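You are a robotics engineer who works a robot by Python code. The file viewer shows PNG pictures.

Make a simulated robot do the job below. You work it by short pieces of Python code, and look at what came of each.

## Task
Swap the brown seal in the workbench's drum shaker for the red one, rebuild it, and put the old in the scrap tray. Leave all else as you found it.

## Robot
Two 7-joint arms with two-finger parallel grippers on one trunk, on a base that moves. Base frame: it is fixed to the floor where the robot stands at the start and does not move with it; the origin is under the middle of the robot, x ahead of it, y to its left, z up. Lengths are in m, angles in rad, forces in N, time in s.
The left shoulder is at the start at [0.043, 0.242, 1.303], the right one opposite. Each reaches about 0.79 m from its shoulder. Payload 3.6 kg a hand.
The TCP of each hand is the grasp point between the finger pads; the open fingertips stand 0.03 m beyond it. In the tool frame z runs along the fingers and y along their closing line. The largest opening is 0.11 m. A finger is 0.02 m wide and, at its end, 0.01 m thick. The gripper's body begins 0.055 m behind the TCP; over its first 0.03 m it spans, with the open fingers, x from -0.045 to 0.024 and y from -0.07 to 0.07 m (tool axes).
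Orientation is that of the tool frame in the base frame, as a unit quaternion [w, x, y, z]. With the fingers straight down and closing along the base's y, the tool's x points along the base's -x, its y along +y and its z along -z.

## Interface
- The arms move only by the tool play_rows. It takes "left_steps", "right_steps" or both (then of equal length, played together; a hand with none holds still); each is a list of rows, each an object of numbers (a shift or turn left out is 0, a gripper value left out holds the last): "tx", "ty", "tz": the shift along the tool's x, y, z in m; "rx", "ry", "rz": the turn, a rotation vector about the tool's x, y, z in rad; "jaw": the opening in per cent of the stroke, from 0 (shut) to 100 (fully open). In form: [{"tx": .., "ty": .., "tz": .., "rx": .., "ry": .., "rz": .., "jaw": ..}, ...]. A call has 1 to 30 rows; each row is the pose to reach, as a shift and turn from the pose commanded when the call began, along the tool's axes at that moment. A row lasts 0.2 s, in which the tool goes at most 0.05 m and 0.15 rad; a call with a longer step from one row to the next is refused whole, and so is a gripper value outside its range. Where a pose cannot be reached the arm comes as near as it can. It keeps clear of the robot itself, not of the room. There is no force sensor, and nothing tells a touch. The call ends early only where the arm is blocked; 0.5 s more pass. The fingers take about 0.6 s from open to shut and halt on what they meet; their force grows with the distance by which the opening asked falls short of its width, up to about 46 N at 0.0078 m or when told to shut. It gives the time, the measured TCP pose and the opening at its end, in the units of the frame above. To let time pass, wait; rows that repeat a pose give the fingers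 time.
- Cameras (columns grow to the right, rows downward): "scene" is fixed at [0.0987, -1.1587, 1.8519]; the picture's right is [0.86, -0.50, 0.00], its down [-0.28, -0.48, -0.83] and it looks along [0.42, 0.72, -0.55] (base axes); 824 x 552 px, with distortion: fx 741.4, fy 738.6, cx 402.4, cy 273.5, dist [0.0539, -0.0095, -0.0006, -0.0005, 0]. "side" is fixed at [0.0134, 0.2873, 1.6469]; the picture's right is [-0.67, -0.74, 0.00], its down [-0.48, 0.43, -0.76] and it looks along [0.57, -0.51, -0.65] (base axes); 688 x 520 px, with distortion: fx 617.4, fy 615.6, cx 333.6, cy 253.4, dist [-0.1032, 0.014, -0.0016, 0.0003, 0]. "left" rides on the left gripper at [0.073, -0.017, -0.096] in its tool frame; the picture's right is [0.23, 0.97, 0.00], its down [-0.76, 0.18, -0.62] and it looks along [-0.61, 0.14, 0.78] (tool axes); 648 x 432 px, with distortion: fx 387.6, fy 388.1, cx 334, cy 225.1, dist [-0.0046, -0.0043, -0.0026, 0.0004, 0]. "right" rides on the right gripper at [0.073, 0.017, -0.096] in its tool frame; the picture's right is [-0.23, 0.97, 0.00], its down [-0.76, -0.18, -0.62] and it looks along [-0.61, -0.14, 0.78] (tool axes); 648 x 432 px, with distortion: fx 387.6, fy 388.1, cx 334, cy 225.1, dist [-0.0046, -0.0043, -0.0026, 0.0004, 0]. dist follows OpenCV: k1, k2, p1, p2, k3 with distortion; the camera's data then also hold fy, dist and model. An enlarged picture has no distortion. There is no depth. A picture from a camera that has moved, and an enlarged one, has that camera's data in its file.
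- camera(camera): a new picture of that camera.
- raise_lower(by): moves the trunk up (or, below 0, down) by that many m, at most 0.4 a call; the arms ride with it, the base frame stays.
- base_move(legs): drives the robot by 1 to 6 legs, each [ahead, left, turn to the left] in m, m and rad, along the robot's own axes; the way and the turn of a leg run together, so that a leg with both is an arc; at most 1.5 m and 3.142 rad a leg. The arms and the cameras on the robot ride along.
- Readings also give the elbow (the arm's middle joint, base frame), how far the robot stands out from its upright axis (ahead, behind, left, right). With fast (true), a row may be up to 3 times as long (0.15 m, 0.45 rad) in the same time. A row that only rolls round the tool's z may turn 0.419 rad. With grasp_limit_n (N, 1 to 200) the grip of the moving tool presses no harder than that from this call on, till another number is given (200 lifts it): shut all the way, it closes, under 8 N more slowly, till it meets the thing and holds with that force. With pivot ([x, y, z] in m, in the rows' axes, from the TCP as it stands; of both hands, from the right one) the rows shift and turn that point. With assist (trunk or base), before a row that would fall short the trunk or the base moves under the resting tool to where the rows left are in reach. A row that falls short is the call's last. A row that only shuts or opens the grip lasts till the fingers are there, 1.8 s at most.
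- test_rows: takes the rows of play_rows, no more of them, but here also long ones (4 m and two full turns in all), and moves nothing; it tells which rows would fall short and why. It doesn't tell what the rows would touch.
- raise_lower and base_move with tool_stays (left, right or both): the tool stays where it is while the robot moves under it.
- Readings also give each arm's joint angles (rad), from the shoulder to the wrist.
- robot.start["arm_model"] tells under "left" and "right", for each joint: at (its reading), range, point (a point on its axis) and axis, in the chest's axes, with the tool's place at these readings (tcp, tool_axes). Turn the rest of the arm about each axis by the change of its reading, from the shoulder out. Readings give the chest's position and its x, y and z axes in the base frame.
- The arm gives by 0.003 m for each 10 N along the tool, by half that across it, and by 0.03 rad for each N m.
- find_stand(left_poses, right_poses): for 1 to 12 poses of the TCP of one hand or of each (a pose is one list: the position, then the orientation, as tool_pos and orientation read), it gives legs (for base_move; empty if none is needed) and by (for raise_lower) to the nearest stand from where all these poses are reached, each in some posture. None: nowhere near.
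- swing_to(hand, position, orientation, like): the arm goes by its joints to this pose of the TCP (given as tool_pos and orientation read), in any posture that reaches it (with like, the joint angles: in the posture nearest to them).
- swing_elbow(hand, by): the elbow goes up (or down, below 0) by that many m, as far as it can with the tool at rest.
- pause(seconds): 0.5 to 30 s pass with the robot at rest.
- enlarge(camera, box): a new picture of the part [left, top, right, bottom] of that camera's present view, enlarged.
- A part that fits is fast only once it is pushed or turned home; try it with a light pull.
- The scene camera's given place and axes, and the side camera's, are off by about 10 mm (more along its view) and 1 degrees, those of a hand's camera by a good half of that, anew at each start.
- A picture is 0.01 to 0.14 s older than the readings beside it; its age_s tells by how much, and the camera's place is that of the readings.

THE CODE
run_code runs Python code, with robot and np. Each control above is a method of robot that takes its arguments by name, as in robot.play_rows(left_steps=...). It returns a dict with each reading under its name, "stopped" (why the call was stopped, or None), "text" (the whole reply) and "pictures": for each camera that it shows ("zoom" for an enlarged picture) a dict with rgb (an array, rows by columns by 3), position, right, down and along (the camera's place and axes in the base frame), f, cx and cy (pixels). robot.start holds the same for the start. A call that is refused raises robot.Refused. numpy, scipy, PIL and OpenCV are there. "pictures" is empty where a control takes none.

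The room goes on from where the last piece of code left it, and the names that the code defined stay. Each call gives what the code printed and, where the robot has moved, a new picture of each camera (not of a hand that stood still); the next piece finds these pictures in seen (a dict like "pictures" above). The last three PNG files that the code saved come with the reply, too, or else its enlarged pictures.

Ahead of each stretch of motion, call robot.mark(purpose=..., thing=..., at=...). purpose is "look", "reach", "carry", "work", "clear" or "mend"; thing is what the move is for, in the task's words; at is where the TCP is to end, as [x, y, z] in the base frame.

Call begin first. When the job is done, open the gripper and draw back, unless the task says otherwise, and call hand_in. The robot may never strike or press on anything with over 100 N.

Request:
begin()

```text
The code runs in /workdir/runs/start0.
t: 0.0
left_tool_pos: [0.4867, 0.0277, 1.3584]
left_orientation: [0.001, -0.001, 1.0, -0.001]
left_finger_gap: 0.1103
left_joint angles: [2.061, 0.094, -1.415, 1.044, 2.861, -2.522, 2.039]
left_elbow: [0.3255, 0.2429, 1.4372]
right_tool_pos: [0.1816, -0.5698, 1.1881]
right_orientation: [0.0, 0.0, 1.0, 0.0]
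right_finger_gap: 0.1101
right_joint angles: [1.679, 0.211, 1.333, 2.04, 0.66, 2.183, 0.105]
right_elbow: [0.3417, -0.335, 1.3238]
trunk travel left (down, up): [-0.418, 0.346]
robot x, y, heading: [0.0013, 0.0026, 0.003]
stands out: [0.543, 0.284, 0.313, 0.64]
chest position: [0.0237, 0.0012, 1.3032]
chest axes: [[0.998, 0.0, -0.0633], [0.0, 1.0, 0.0002], [0.0633, -0.0002, 0.998]]
at 0 s; pictures: scene, right, left, side
```

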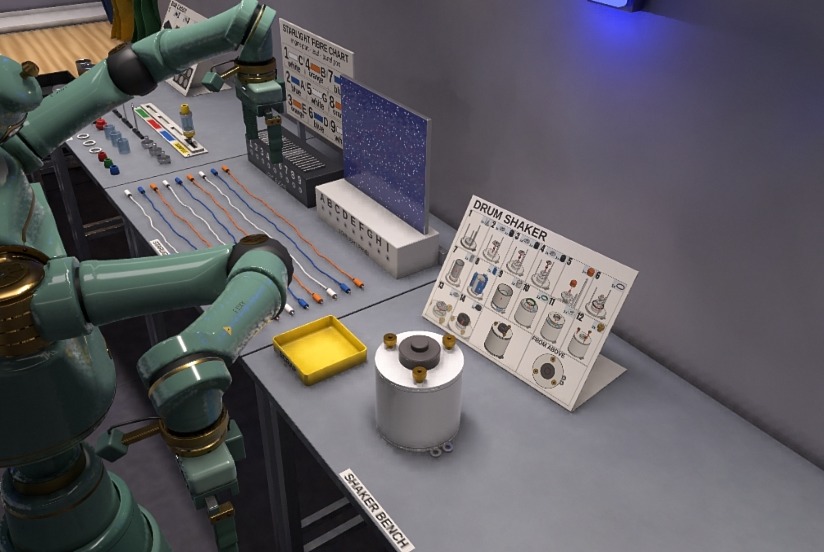

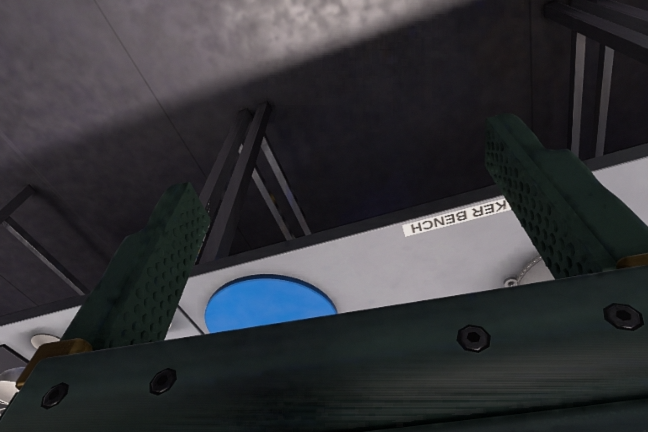

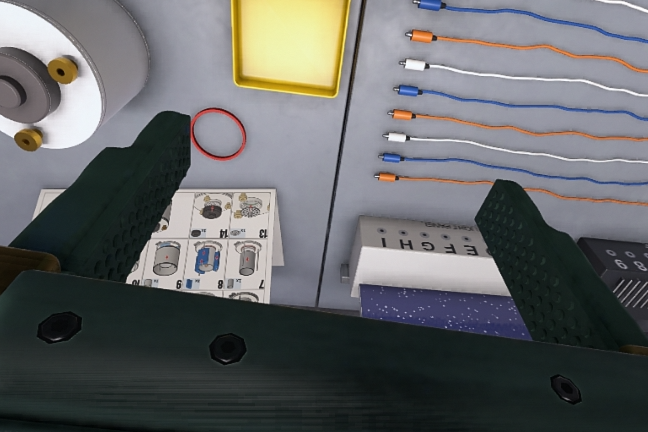

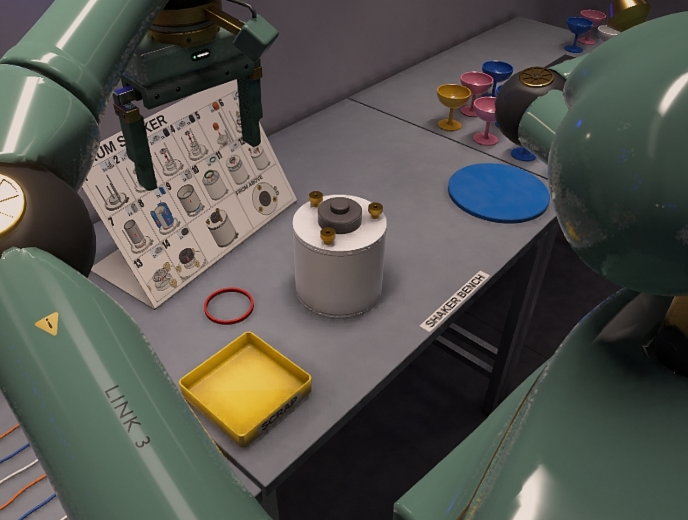

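```python
from PIL import Image
def sv(r,name,key='zoom'):
    Image.fromarray(r['pictures'][key]['rgb']).save(name)
r=robot.enlarge(camera='scene',box=[415,185,645,415]); sv(r,'a.png'); print(r['text'], r['pictures']['zoom']['rgb'].shape)
r=robot.enlarge(camera='scene',box=[350,315,490,470]); sv(r,'b.png')
r=robot.enlarge(camera='side',box=[270,175,410,330]); sv(r,'c.png')
print(robot.start.keys())
print(robot.start['arm_model'])
```

```text
2.38 times; it has an f, cx and cy of its own (549, 824, 3)
dict_keys(['stopped', 'text', 't', 'left_tool_pos', 'left_orientation', 'left_finger_gap', 'left_joint angles', 'left_elbow', 'right_tool_pos', 'right_orientation', 'right_finger_gap', 'right_joint angles', 'right_elbow', 'trunk travel left (down, up)', 'robot x, y, heading', 'stands out', 'chest position', 'chest axes', 'pictures', 'arm_model'])
{'left': {'at': [2.06054, 0.09495, -1.41616, 1.04301, 2.8599, -2.52148, 2.0382], 'range': [[-1.15192, 2.96706], [-0.40143, 2.56563], [-2.56563, 2.56563], [0.03491, 2.51327], [-2.86234, 2.86234], [-2.86234, 2.86234], [-3.00197, 3.00197]], 'point': [[0.0194, 0.1739, 0.0002], [0.0194, 0.2419, 0.0002], [0.1016, 0.2508, 0.0441], [0.2937, 0.2428, 0.1517], [0.3573, 0.1858, 0.1969], [0.4456, 0.0287, 0.2736], [0.4492, 0.0286, 0.2187]], 'axis': [[0.0, -1.0, 0.0002], [-0.4708, 0.0002, 0.8823], [-0.8783, -0.0948, -0.4686], [0.478, -0.1535, -0.8648], [-0.451, 0.802, -0.3916], [-0.8046, 0.3899, 0.4479], [-0.0654, 0.0015, 0.9979]], 'slides': [False, False, False, False, False, False, False], 'tcp': [0.458, 0.0284, 0.084], 'tool_axes': [[-0.9979, -0.0014, -0.0654], [-0.0013, 1.0, -0.0016], [0.0654, -0.0015, -0.9979]]}, 'right': {'at': [1.67936, 0.21153, 1.33378, 2.04081, 0.66026, 2.18253, 0.10489], 'range': [[-1.15192, 2.96706], [-0.40143, 2.56563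], [-2.56563, 2.56563], [0.03491, 2.51327], [-2.86234, 2.86234], [-2.86234, 2.86234], [-3.00197, 3.00197]], 'point': [[0.0194, -0.1735, 0.0003], [0.0194, -0.2415, 0.0003], [0.1104, -0.2611, 0.0102], [0.316, -0.3347, 0.0396], [0.2789, -0.422, 0.0581], [0.1528, -0.5694, 0.0856], [0.1563, -0.5694, 0.0307]], 'axis': [[0.0, -1.0, 0.0002], [0.1088, -0.0002, -0.9941], [0.9719, -0.21, 0.1064], [0.0568, -0.2297, -0.9716], [-0.6438, -0.7522, 0.1402], [0.122, -0.8613, -0.4932], [0.0633, -0.0003, -0.998]], 'slides': [False, False, False, False, False, False, False], 'tcp': [0.1648, -0.5694, -0.104], 'tool_axes': [[-0.998, 0.0001, -0.0633], [0.0001, 1.0, -0.0003], [0.0633, -0.0003, -0.998]]}}
at 0 s; pictures: a.png, b.png, c.png
```

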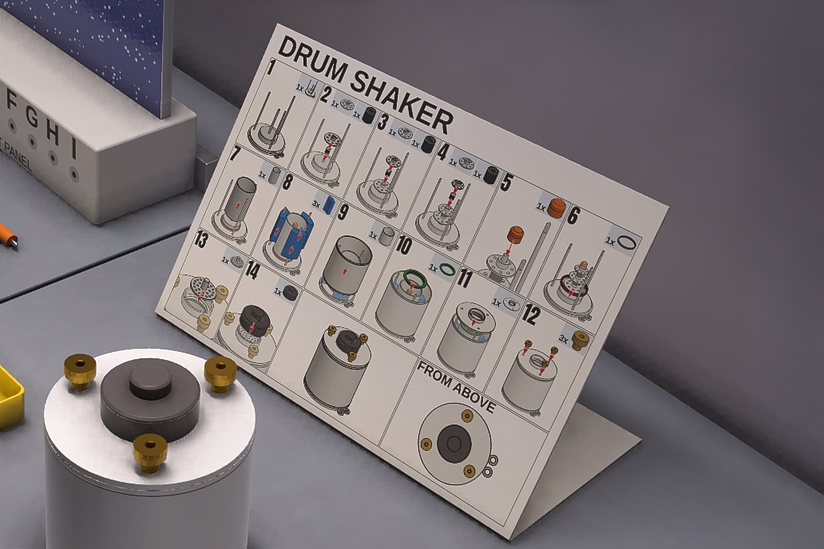

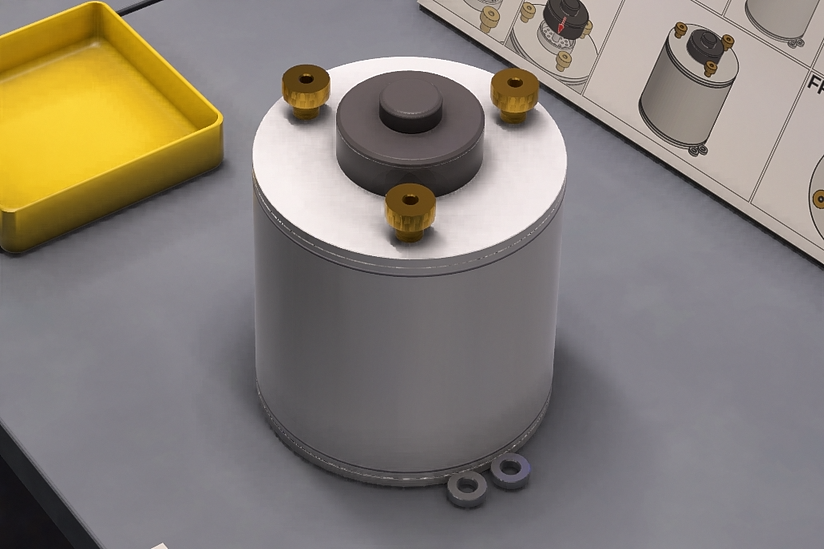

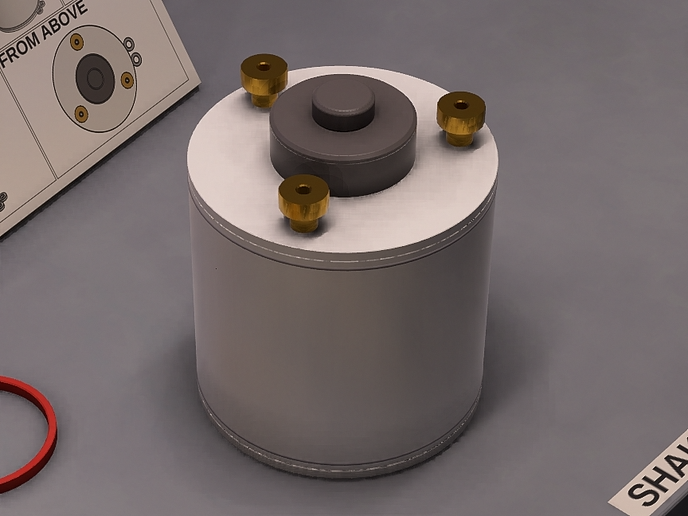

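```python
def z(cam,box,name):
    r=robot.enlarge(camera=cam,box=box); sv(r,name); return r['pictures']['zoom']
z('scene',[445,205,545,272],'a.png')
z('scene',[520,228,630,322],'b.png')
z('scene',[432,250,542,323],'c.png')
```

```text
at 0 s; pictures: a.png, b.png, c.png
```

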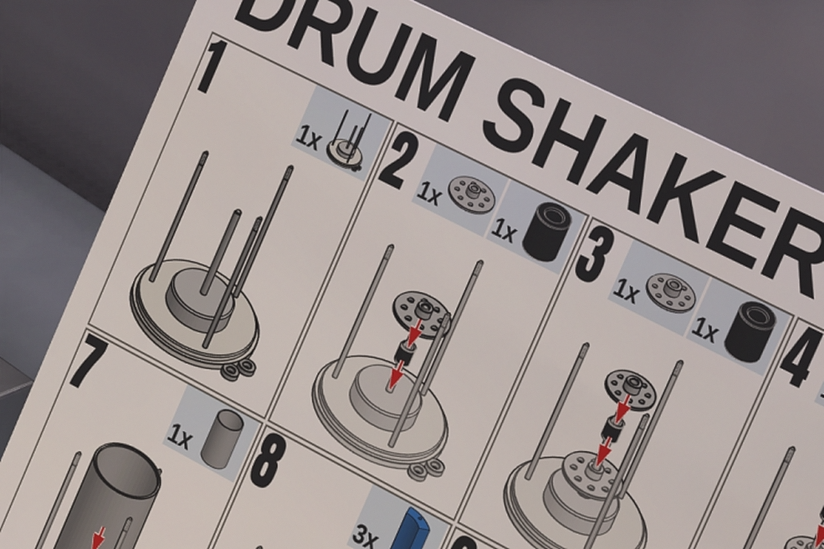

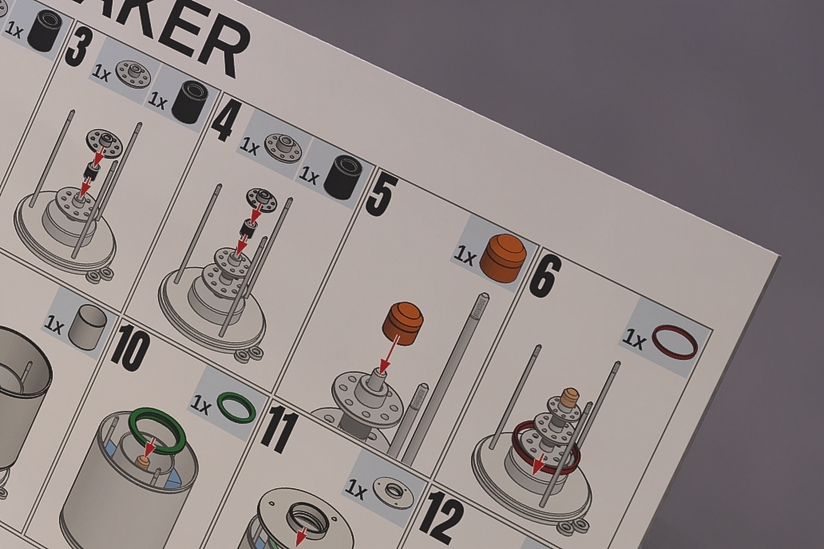

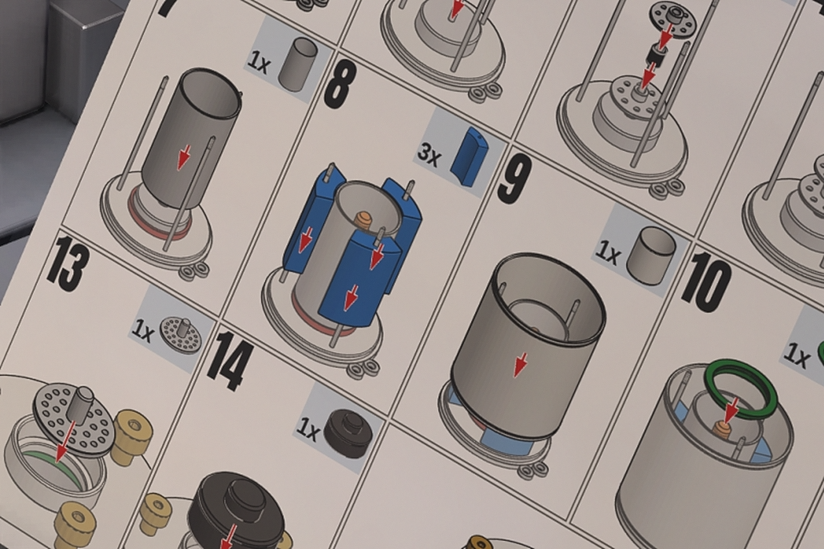

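```python
z('scene',[510,272,620,360],'a.png')
z('scene',[420,283,520,353],'b.png')
z('side',[85,100,300,300],'c.png')
```

```text
at 0 s; pictures: a.png, b.png, c.png
```

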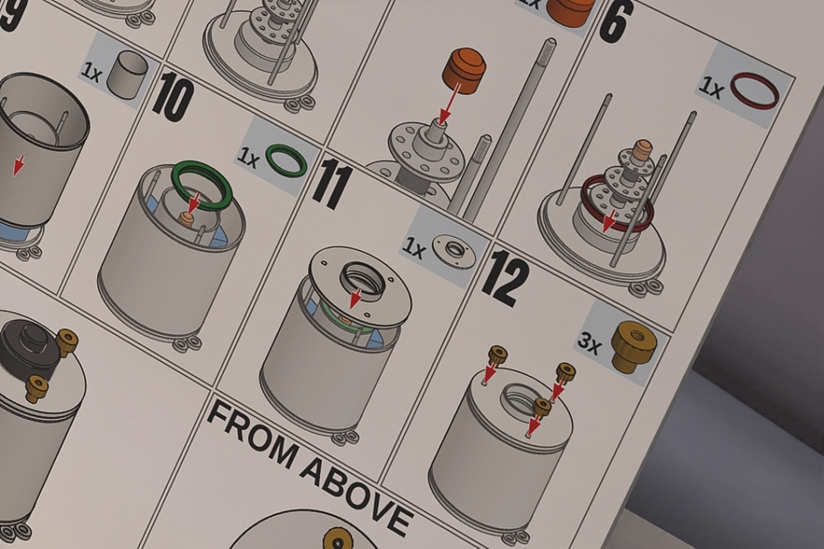

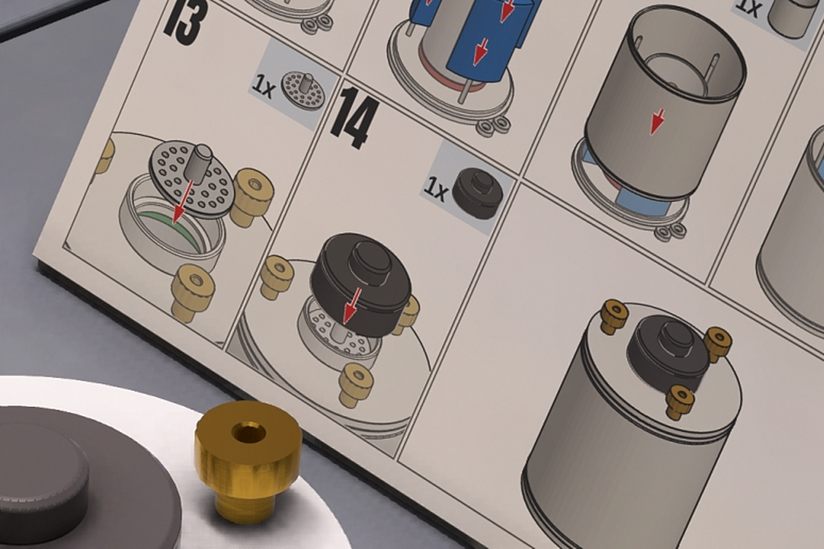

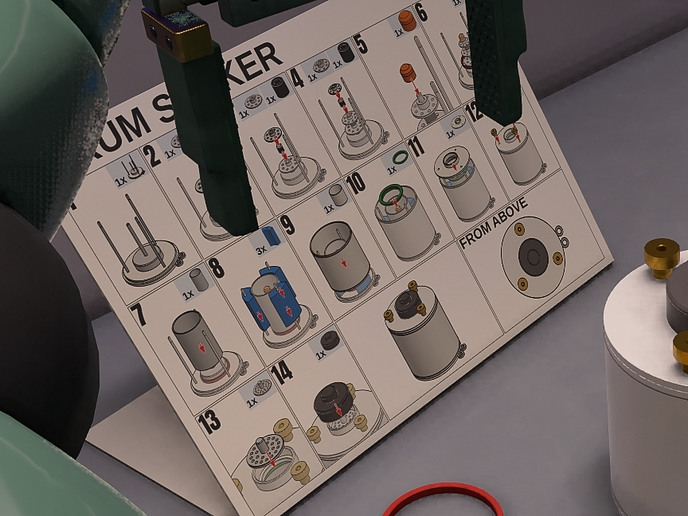

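```python
def zz(cam,cx,cy,w,name=None):
    W,H={'scene':(824,552),'side':(688,520),'left':(648,432),'right':(648,432)}[cam]
    h=w*H/W
    r=robot.enlarge(camera=cam,box=[int(cx-w/2),int(cy-h/2),int(cx+w/2),int(cy+h/2)])
    p=r['pictures']['zoom']
    if name: Image.fromarray(p['rgb']).save(name)
    return p
import cv2
def crop(p,box,s=2):
    im=p['rgb'][box[1]:box[3],box[0]:box[2]]
    return cv2.resize(im,None,fx=s,fy=s,interpolation=cv2.INTER_CUBIC)
def panel(cx,cy):
    p=zz('scene',cx,cy,136)
    return crop(p,[412-170,275-190,412+170,275+190],2)
Image.fromarray(np.hstack([panel(602,295),panel(460,268)])).save('a.png')
Image.fromarray(np.hstack([panel(482,281),panel(504,295)])).save('b.png')
Image.fromarray(np.hstack([panel(528,308),panel(555,322)])).save('c.png')
```

```text
at 0 s; pictures: a.png, b.png, c.png
```

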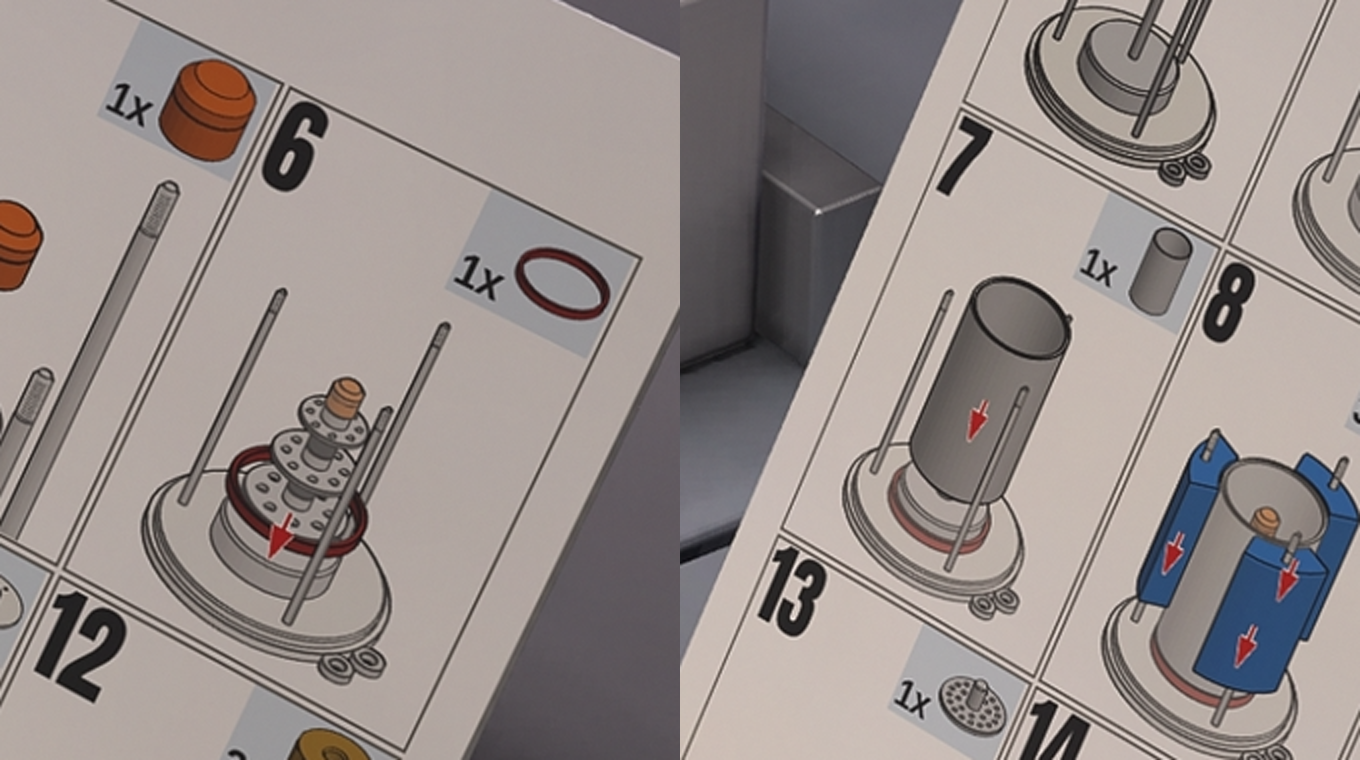

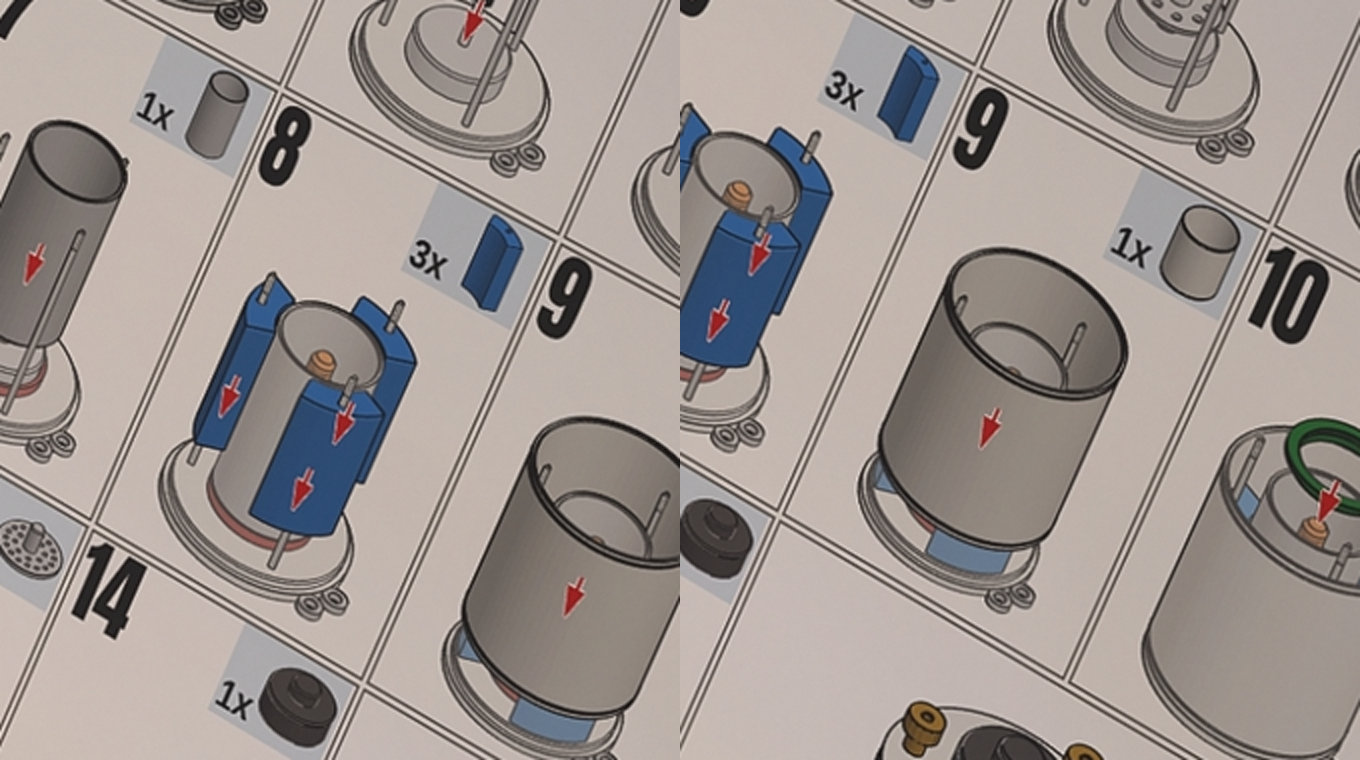

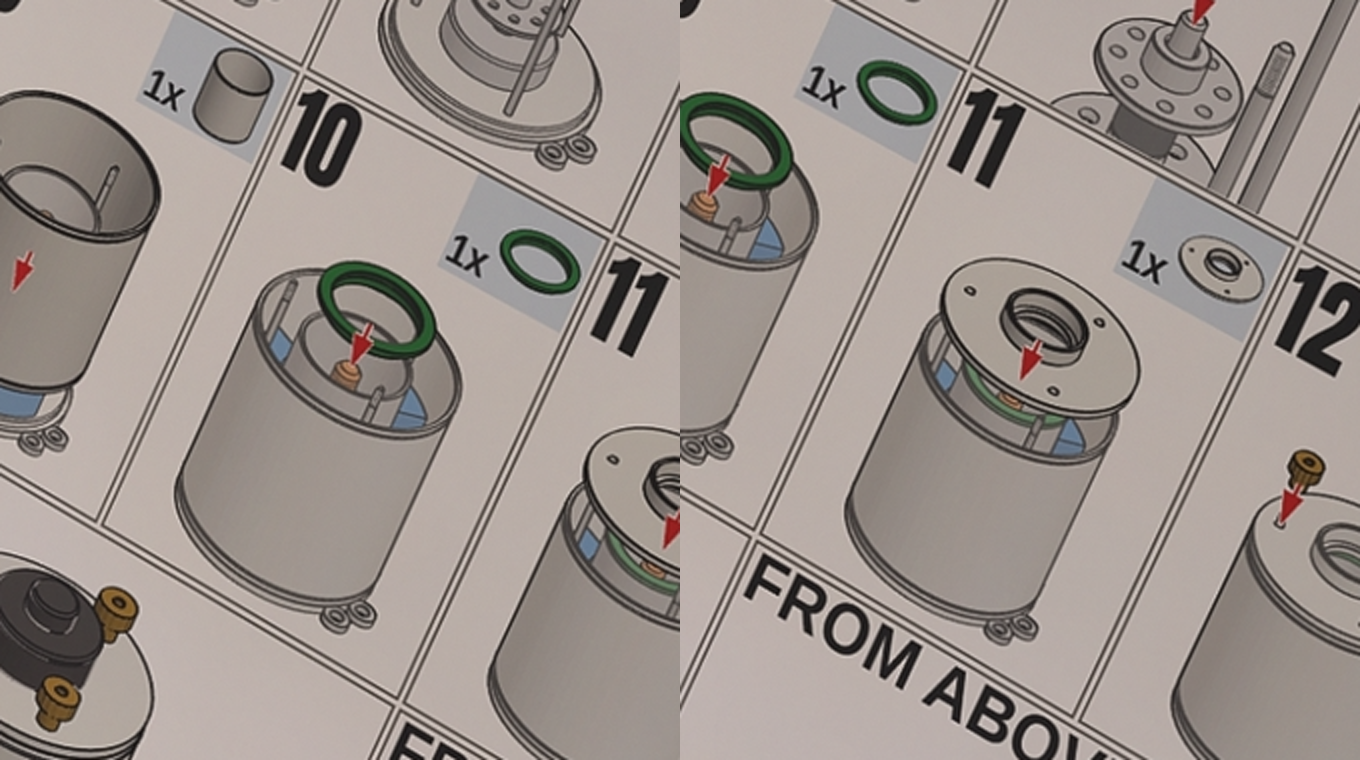

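```python
for k,v in robot.start['pictures'].items():
    print(k,{a:(b if a!='rgb' else b.shape) for a,b in v.items()})
pS=zz('scene',419,385,210,'a.png'); pD=zz('side',340,255,190,'b.png'); 
r=robot.enlarge(camera='left',box=[0,0,270,180]); pL=r['pictures']['zoom']; sv(r,'c.png')
for p in (pS,pD,pL): print({a:(b if a!='rgb' else b.shape) for a,b in p.items()})
```

```text
scene {'position': array([ 0.0987, -1.1587,  1.8519]), 'right': array([ 0.8637, -0.504 ,  0.    ]), 'down': array([-0.2783, -0.477 , -0.8337]), 'along': array([ 0.4201,  0.7201, -0.5522]), 'f': 741.4, 'cx': 402.4, 'cy': 273.5, 'fy': 738.6, 'dist': array([ 0.0539, -0.0095, -0.0006, -0.0005,  0.    ]), 'model': 'radial', 'age_s': 0.096, 'rgb': (552, 824, 3)}
right {'position': array([ 0.1087, -0.5516,  1.2839]), 'right': array([ 2.259e-01,  9.741e-01, -2.000e-04]), 'down': array([ 0.7623, -0.1767,  0.6227]), 'along': array([ 0.6065, -0.1408, -0.7825]), 'f': 387.6, 'cx': 334.0, 'cy': 225.1, 'fy': 388.1, 'dist': array([-0.0046, -0.0043, -0.0026,  0.0004,  0.    ]), 'model': 'radial', 'age_s': 0.094, 'rgb': (432, 648, 3)}
left {'position': array([0.4147, 0.0126, 1.4532]), 'right': array([-2.270e-01,  9.739e-01, -4.000e-04]), 'down': array([0.7613, 0.1777, 0.6236]), 'along': array([ 0.6075,  0.1412, -0.7818]), 'f': 387.6, 'cx': 334.0, 'cy': 225.1, 'fy': 388.1, 'dist': array([-0.0046, -0.0043, -0.0026,  0.0004,  0.    ]), 'model': 'radial', 'age_s': 0.093, 'rgb': (432, 648, 3)}
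side {'position': array([0.0134, 0.2873, 1.6469]), 'right': array([-0.671 , -0.7414,  0.    ]), 'down': array([-0.4788,  0.4334, -0.7635]), 'along': array([ 0.5661, -0.5123, -0.6458]), 'f': 617.4, 'cx': 333.6, 'cy': 253.4, 'fy': 615.6, 'dist': array([-0.1032,  0.014 , -0.0016,  0.0003,  0.    ]), 'model': 'radial', 'age_s': 0.108, 'rgb': (520, 688, 3)}
{'position': array([ 0.0987, -1.1587,  1.8519]), 'right': array([ 0.8637, -0.504 ,  0.    ]), 'down': array([-0.2783, -0.477 , -0.8337]), 'along': array([ 0.4201,  0.7201, -0.5522]), 'f': 2887.4, 'cx': 347.2, 'cy': -158.4, 'age_s': 0.096, 'rgb': (549, 824, 3)}
{'position': array([0.0134, 0.2873, 1.6469]), 'right': array([-0.671 , -0.7414,  0.    ]), 'down': array([-0.4788,  0.4334, -0.7635]), 'along': array([ 0.5661, -0.5123, -0.6458]), 'f': 2211.8, 'cx': 320.9, 'cy': 253.6, 'age_s': 0.108, 'rgb': (516, 688, 3)}
{'position': array([0.4147, 0.0126, 1.4532]), 'right': array([-2.270e-01,  9.739e-01, -4.000e-04]), 'down': array([0.7613, 0.1777, 0.6236]), 'along': array([ 0.6075,  0.1412, -0.7818]), 'f': 920.8, 'cx': 800.0, 'cy': 538.8, 'age_s': 0.093, 'rgb': (436, 648, 3)}
at 0 s; pictures: a.png, b.png, c.png
```

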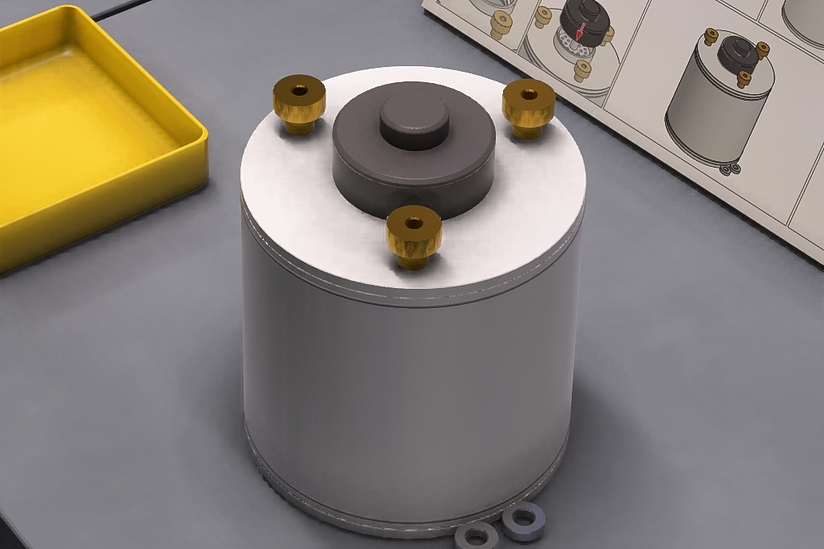

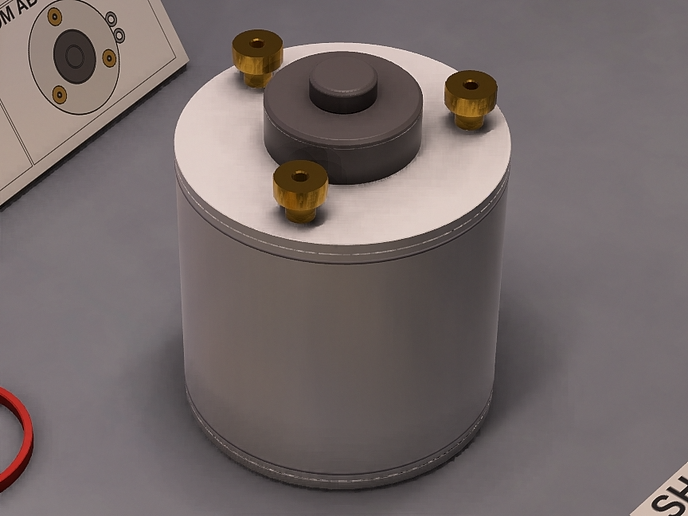

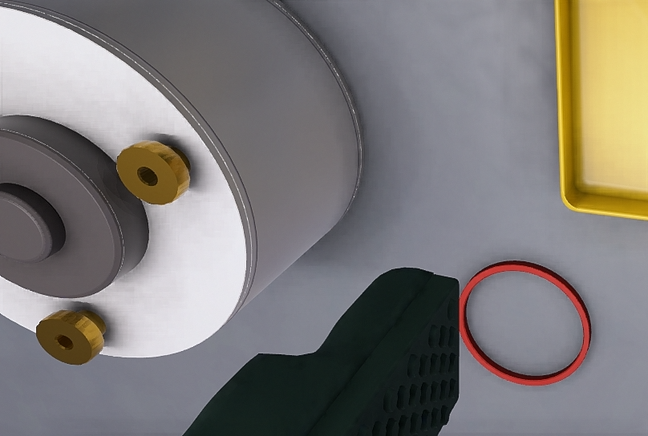

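```python
from scipy.spatial.transform import Rotation as Rot
from scipy.optimize import least_squares
np.set_printoptions(precision=4,suppress=True,linewidth=160)
def Rc(p):
    M=np.array([p['right'],p['down'],p['along']],float)
    U,_,Vt=np.linalg.svd(M); return U@Vt
def ray(p,u,v):
    if 'dist' in p:
        K=np.array([[p['f'],0,p['cx']],[0,p['fy'],p['cy']],[0,0,1]])
        x,y=cv2.undistortPoints(np.array([[[u,v]]],float),K,np.array(p['dist'],float))[0,0]
    else:
        x,y=(u-p['cx'])/p['f'],(v-p['cy'])/p['f']
    d=Rc(p).T@np.array([x,y,1.]); return np.array(p['position'],float),d/np.linalg.norm(d)
def proj(p,X):
    X=np.atleast_2d(X); c=(X-np.array(p['position']))@Rc(p).T
    x,y=c[:,0]/c[:,2],c[:,1]/c[:,2]
    if 'dist' in p:
        k1,k2,p1,p2,k3=p['dist']; r2=x*x+y*y; s=1+k1*r2+k2*r2*r2
        x,y=x*s+2*p1*x*y+p2*(r2+2*x*x), y*s+p1*(r2+2*y*y)+2*p2*x*y
    return np.c_[p['f']*x+p['cx'],p.get('fy',p['f'])*y+p['cy']]
def onz(p,u,v,zv):
    o,d=ray(p,u,v); return o+d*(zv-o[2])/d[2]
def tri(obs):
    A=np.zeros((3,3));b=np.zeros(3);rs=[ray(*o) for o in obs]
    for o,d in rs:
        M=np.eye(3)-np.outer(d,d);A+=M;b+=M@o
    X=np.linalg.solve(A,b)
    return X,np.array([np.linalg.norm(np.cross(X-o,d)) for o,d in rs])
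# nuts: A = +y one, B= far, C = near
print('A',tri([(pS,299,90),(pD,300,176),(pL,147,176)]))
print('B',tri([(pS,528,95),(pD,258,44),(pL,65,342)]))
print('C',tri([(pS,414,223),(pD,471,85)]))
print('cap',tri([(pS,414,101),(pD,343,71),(pL,10,225)]))
S0=robot.start['pictures']
print('tray',tri([(S0['scene'],331,316),(S0['side'],248,333),(S0['left'],236,86)]))
print('ring',tri([(S0['side'],229,305),(S0['left'],218,134)]))
for n,u,v in [('A',299,90),('B',528,95),('C',414,223)]: print(n,onz(pS,u,v,1.17))
```

```text
A (array([ 0.6094, -0.243 ,  1.0214]), array([0.0022, 0.0035, 0.0043]))
B (array([ 0.7022, -0.2979,  1.0221]), array([0.0054, 0.0039, 0.0074]))
C (array([ 0.6063, -0.3476,  1.0202]), array([0.0009, 0.0009]))
cap (array([ 0.6383, -0.2961,  1.0398]), array([0.0017, 0.0037, 0.0042]))
tray (array([ 0.5883, -0.0556,  0.9524]), array([0.011 , 0.0168, 0.0251]))
ring (array([ 0.7494, -0.1158,  0.8295]), array([0.0008, 0.0008]))
A [ 0.5159 -0.4074  1.17  ]
B [ 0.5891 -0.4536  1.17  ]
C [ 0.514  -0.4942  1.17  ]
at 0 s; pictures: none, as the robot has not moved
```

```python
def ortho(p,zv,x0,x1,y0,y1,res=0.0015,grid=0.1):
    xs=np.arange(x1,x0,-res); ys=np.arange(y1,y0,-res)
    X,Y=np.meshgrid(xs,ys,indexing='ij')
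    uv=proj(p,np.c_[X.ravel(),Y.ravel(),np.full(X.size,zv)]).astype(np.float32)
    im=cv2.remap(p['rgb'],uv[:,0].reshape(X.shape),uv[:,1].reshape(X.shape),cv2.INTER_CUBIC)
    im=np.ascontiguousarray(im)
    if grid:
        for gx in np.arange(np.ceil(x0/grid)*grid,x1,grid):
            i=int(round((x1-gx)/res)); cv2.line(im,(0,i),(im.shape[1],i),(0,255,0),1); cv2.putText(im,'%.2f'%gx,(2,i-2),0,0.4,(255,255,0),1)
        for gy in np.arange(np.ceil(y0/grid)*grid,y1,grid):
            j=int(round((y1-gy)/res)); cv2.line(im,(j,0),(j,im.shape[0]),(0,255,0),1); cv2.putText(im,'%.2f'%gy,(j+2,12),0,0.4,(255,255,0),1)
    return im
Image.fromarray(ortho(S0['scene'],0.828,0.3,1.15,-1.1,0.3)).save('a.png')
Image.fromarray(ortho(S0['side'],0.828,0.3,1.15,-1.1,0.3)).save('b.png')
Image.fromarray(ortho(S0['right'],0.828,0.3,1.15,-1.1,0.3)).save('c.png')
```

```text
at 0 s; pictures: a.png, b.png, c.png
```

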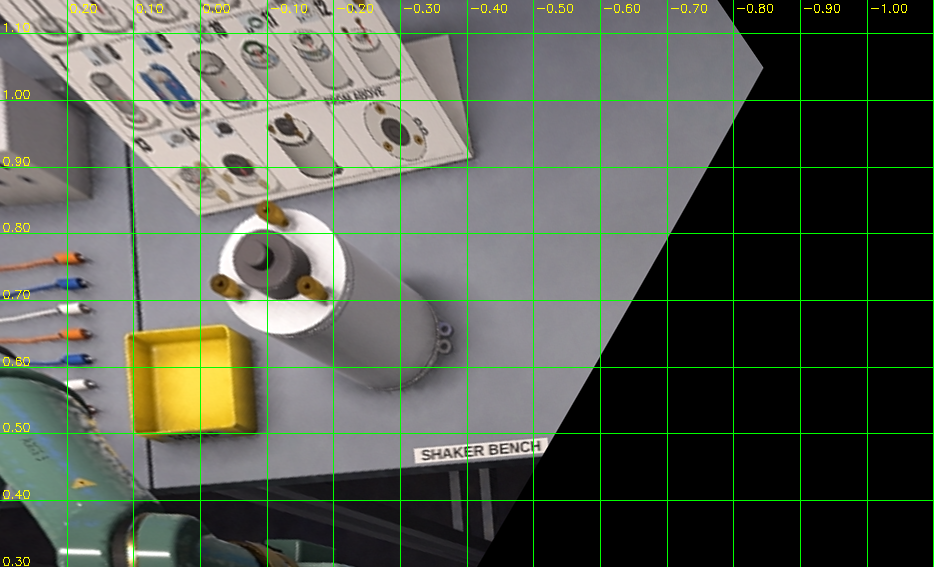

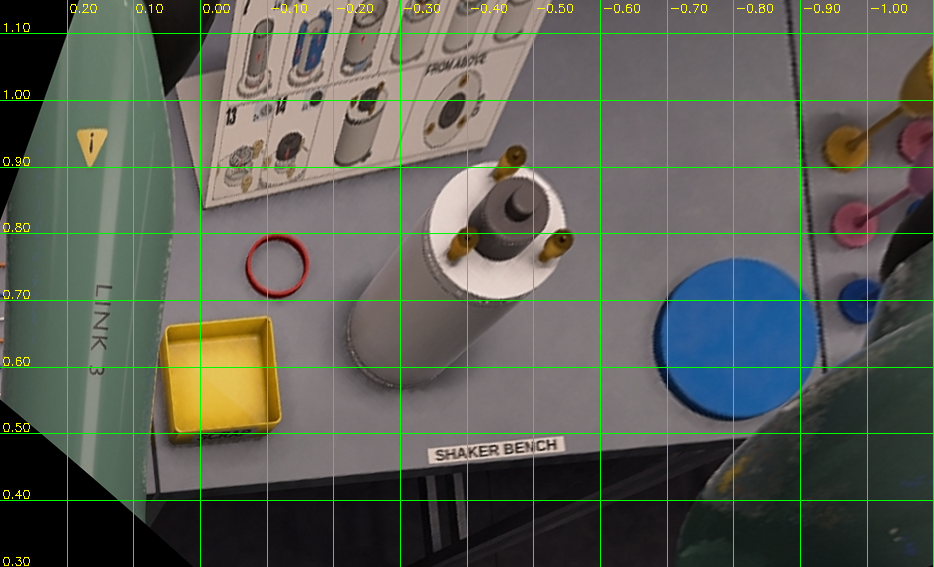

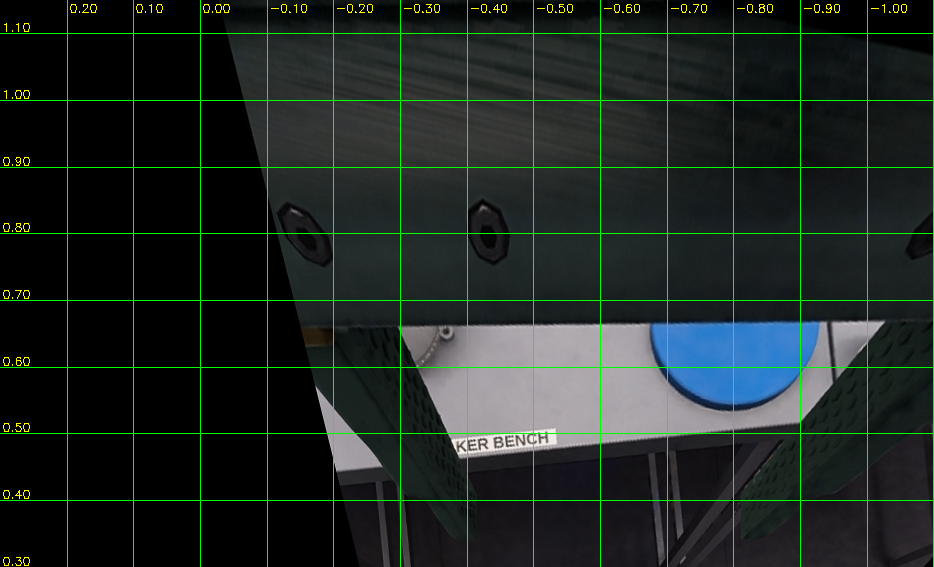

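```python
AM=robot.start['arm_model']
def fk_all(hand,q):
    m=AM[hand]; R=np.eye(3); t=np.zeros(3); pts=[];axs=[]
    for i in range(7):
        a=np.array(m['axis'][i]);a=a/np.linalg.norm(a);p=np.array(m['point'][i])
        pts.append(R@p+t);axs.append(R@a)
        Ri=Rot.from_rotvec(a*(q[i]-m['at'][i])).as_matrix()
        t=R@(p-Ri@p)+t; R=R@Ri
    T=np.array(m['tool_axes']).T
    return R@np.array(m['tcp'])+t, R@T, np.array(pts), np.array(axs)
def q2R(q): return Rot.from_quat([q[1],q[2],q[3],q[0]]).as_matrix()
def R2q(R):
    x,y,z_,w=Rot.from_matrix(R).as_quat(); return [float(w),float(x),float(y),float(z_)]
st=robot.start
C=np.array(st['chest axes']).T; cp=np.array(st['chest position'])
for h in ('left','right'):
    p,R,pts,axs=fk_all(h,st[h+'_joint angles']); print(h,C@p+cp,st[h+'_tool_pos']); print(C@R); print((C@pts.T).T+cp)
    p,R,pts,axs=fk_all(h,[0,0,0,0,0,0,0]); print(p,R,pts,axs,sep='\n')
def Rdown(yaw,tilt=0):
    # yaw=0: tool x = -X base (camera toward the robot). tilt>0: fingers lean toward the heading
    return Rot.from_euler('z',yaw).as_matrix()@Rot.from_euler('y',-tilt).as_matrix()@np.diag([-1.,1,-1])
def P(p,yaw=0,tilt=0): return [float(a) for a in p]+R2q(Rdown(yaw,tilt))
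r=robot.find_stand(right_poses=[P([0.70,-0.3,1.04]),P([0.64,-0.3,1.22]),P([0.75,-0.55,0.86]),P([0.55,-0.6,0.86]),P([0.75,-0.115,0.86]),P([0.585,-0.02,0.9])])
print(r['text'])
r=robot.find_stand(right_poses=[P([0.70,-0.3,1.04]),P([0.64,-0.3,1.22]),P([0.75,-0.55,0.86]),P([0.55,-0.6,0.86])],left_poses=[P([0.75,-0.115,0.86]),P([0.585,-0.02,0.9]),P([0.64,-0.3,1.0])])
print(r['text'])
```

```text
left [0.4855 0.0289 1.3584] [0.4867, 0.0277, 1.3584]
[[-1.      0.0007  0.0021]
 [ 0.0007  1.     -0.0017]
 [-0.0021 -0.0017 -1.    ]]
[[0.0431 0.1751 1.3022]
 [0.0431 0.2431 1.3022]
 [0.1279 0.2519 1.3409]
 [0.3263 0.2437 1.4362]
 [0.3925 0.1865 1.4773]
 [0.4851 0.0292 1.5484]
 [0.4852 0.0291 1.4934]]
[ 0.0197  0.2416 -0.7898]
[[-1.     -0.0001  0.0004]
 [-0.0001  1.     -0.0004]
 [-0.0004 -0.0004 -1.    ]]
[[ 0.0194  0.1739  0.0002]
 [ 0.0194  0.2419  0.0002]
 [ 0.0195  0.2419 -0.0934]
 [ 0.0488  0.2418 -0.3118]
 [ 0.0196  0.2418 -0.4039]
 [ 0.0196  0.2417 -0.5998]
 [ 0.0196  0.2417 -0.6548]]
[[ 0.     -1.      0.0002]
 [ 1.      0.      0.0004]
 [-0.0004  0.0003  1.    ]
 [ 0.     -1.      0.0003]
 [-0.0004  0.0003  1.    ]
 [-0.0002 -0.8658  0.5004]
 [-0.0004  0.0004  1.    ]]
right [ 0.1819 -0.5683  1.1891] [0.1816, -0.5698, 1.1881]
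[[-1.     -0.0008 -0.0005]
 [-0.0008  1.     -0.0007]
 [ 0.0005 -0.0007 -1.    ]]
[[ 0.0431 -0.1723  1.3022]
 [ 0.0431 -0.2403  1.3022]
 [ 0.1345 -0.2599  1.3063]
 [ 0.3416 -0.3333  1.3226]
 [ 0.3059 -0.4207  1.3435]
 [ 0.182  -0.5682  1.3791]
 [ 0.182  -0.5682  1.324 ]]
[ 0.0196 -0.2416 -0.7897]
[[-1.     -0.      0.0004]
 [-0.      1.     -0.0002]
 [-0.0004 -0.0002 -1.    ]]
[[ 0.0194 -0.1735  0.0003]
 [ 0.0194 -0.2415  0.0003]
 [ 0.0194 -0.2415 -0.0933]
 [ 0.0486 -0.2415 -0.3117]
 [ 0.0195 -0.2415 -0.4038]
 [ 0.0196 -0.2416 -0.5998]
 [ 0.0196 -0.2416 -0.6548]]
[[ 0.     -1.      0.0002]
 [-1.     -0.     -0.0004]
 [ 0.0004 -0.0003 -1.    ]
 [-0.0001 -1.      0.0002]
 [ 0.0004 -0.0002 -1.    ]
 [ 0.0002 -0.866  -0.5   ]
 [ 0.0004 -0.0002 -1.    ]]
legs: [[0.225, -0.15, 0.0], [0.0, 0.0, 0.262]]
by: -0.1
legs: [[0.225, -0.225, 0.0]]
by: -0.2
at 0 s; pictures: scene, side
```

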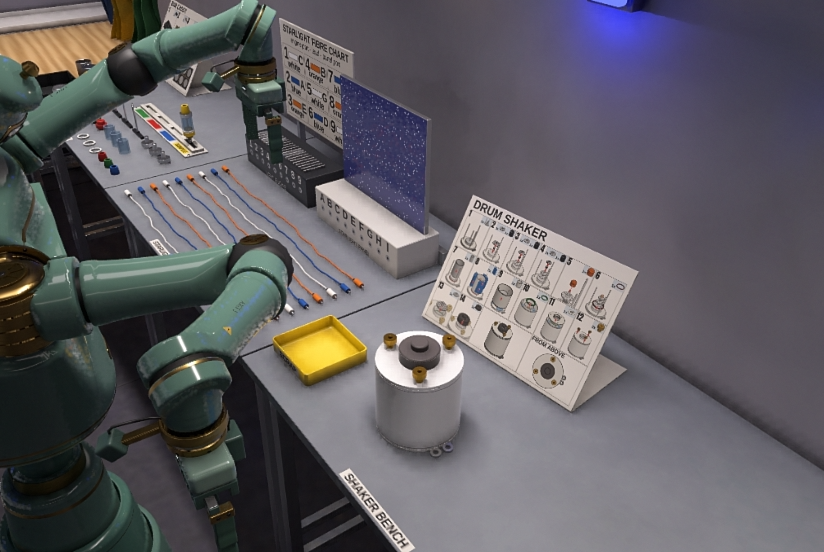

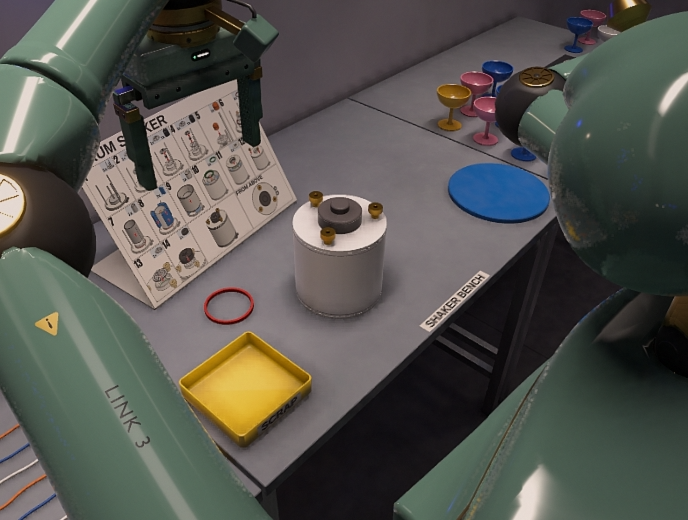

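```python
p=zz('scene',230,420,390,'a.png')
p=zz('side',480,370,390,'b.png')
im=(255*(S0['right']['rgb']/255.)**0.5).astype(np.uint8); Image.fromarray(cv2.resize(im,None,fx=1.6,fy=1.6)).save('c.png')
```

```text
at 0 s; pictures: a.png, b.png, c.png
```

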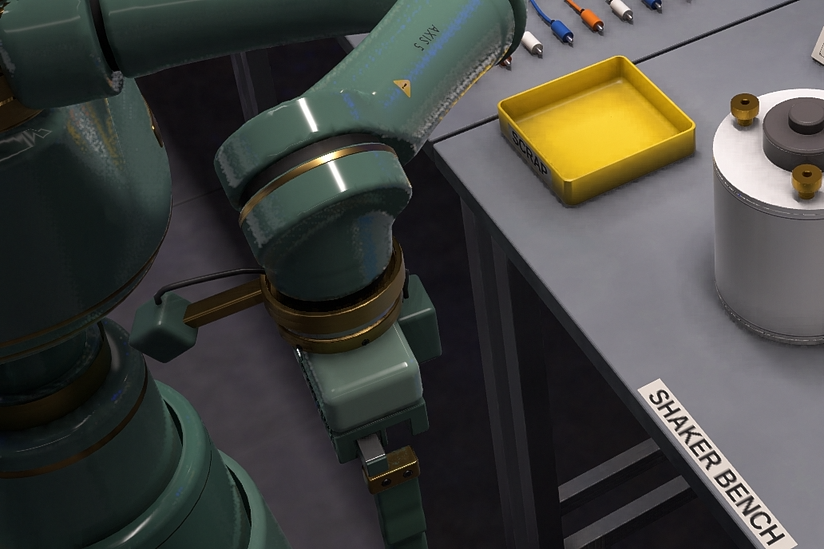

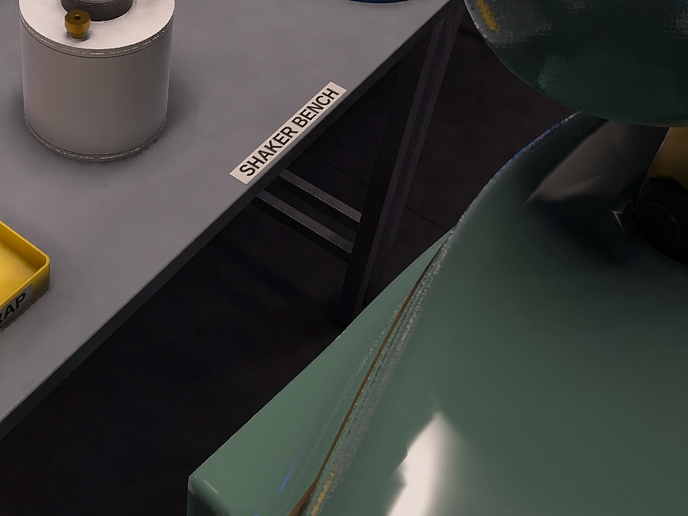

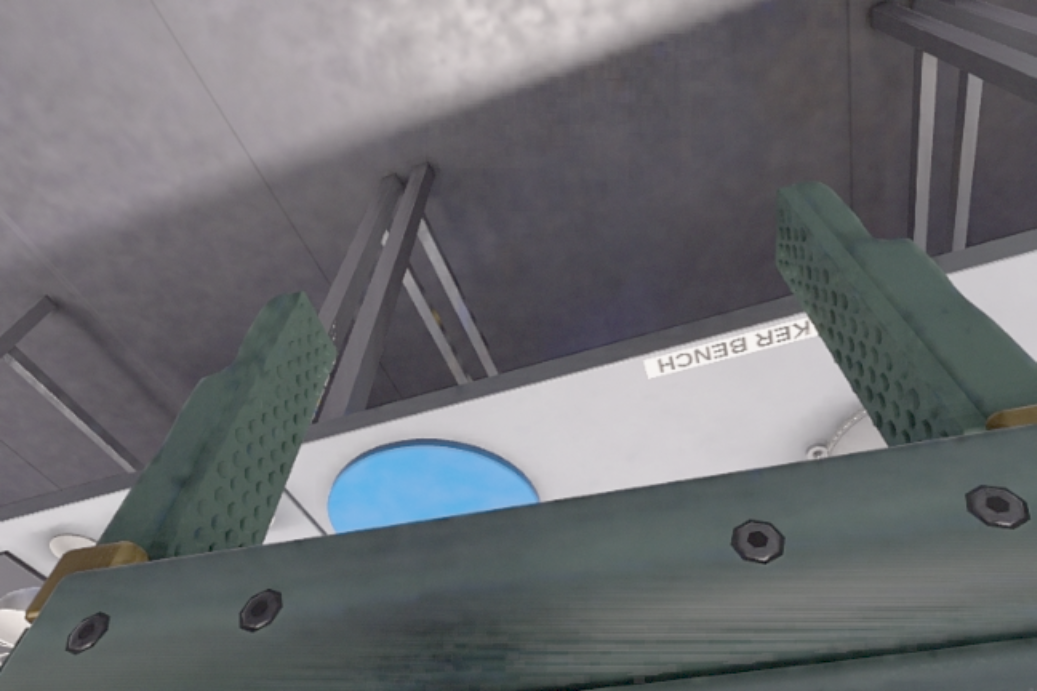

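```python
g1=zz('side',195,100,250); g2=zz('scene',255,110,190); g3=zz('scene',200,470,240)
def gam(im,g=0.6): return (255*(im/255.)**g).astype(np.uint8)
for g,n in ((g1,'a'),(g2,'b'),(g3,'c')): Image.fromarray(cv2.resize(gam(g['rgb']),None,fx=1.5,fy=1.5,interpolation=cv2.INTER_CUBIC)).save(n+'.png')
```

```text
at 0 s; pictures: a.png, b.png, c.png
```

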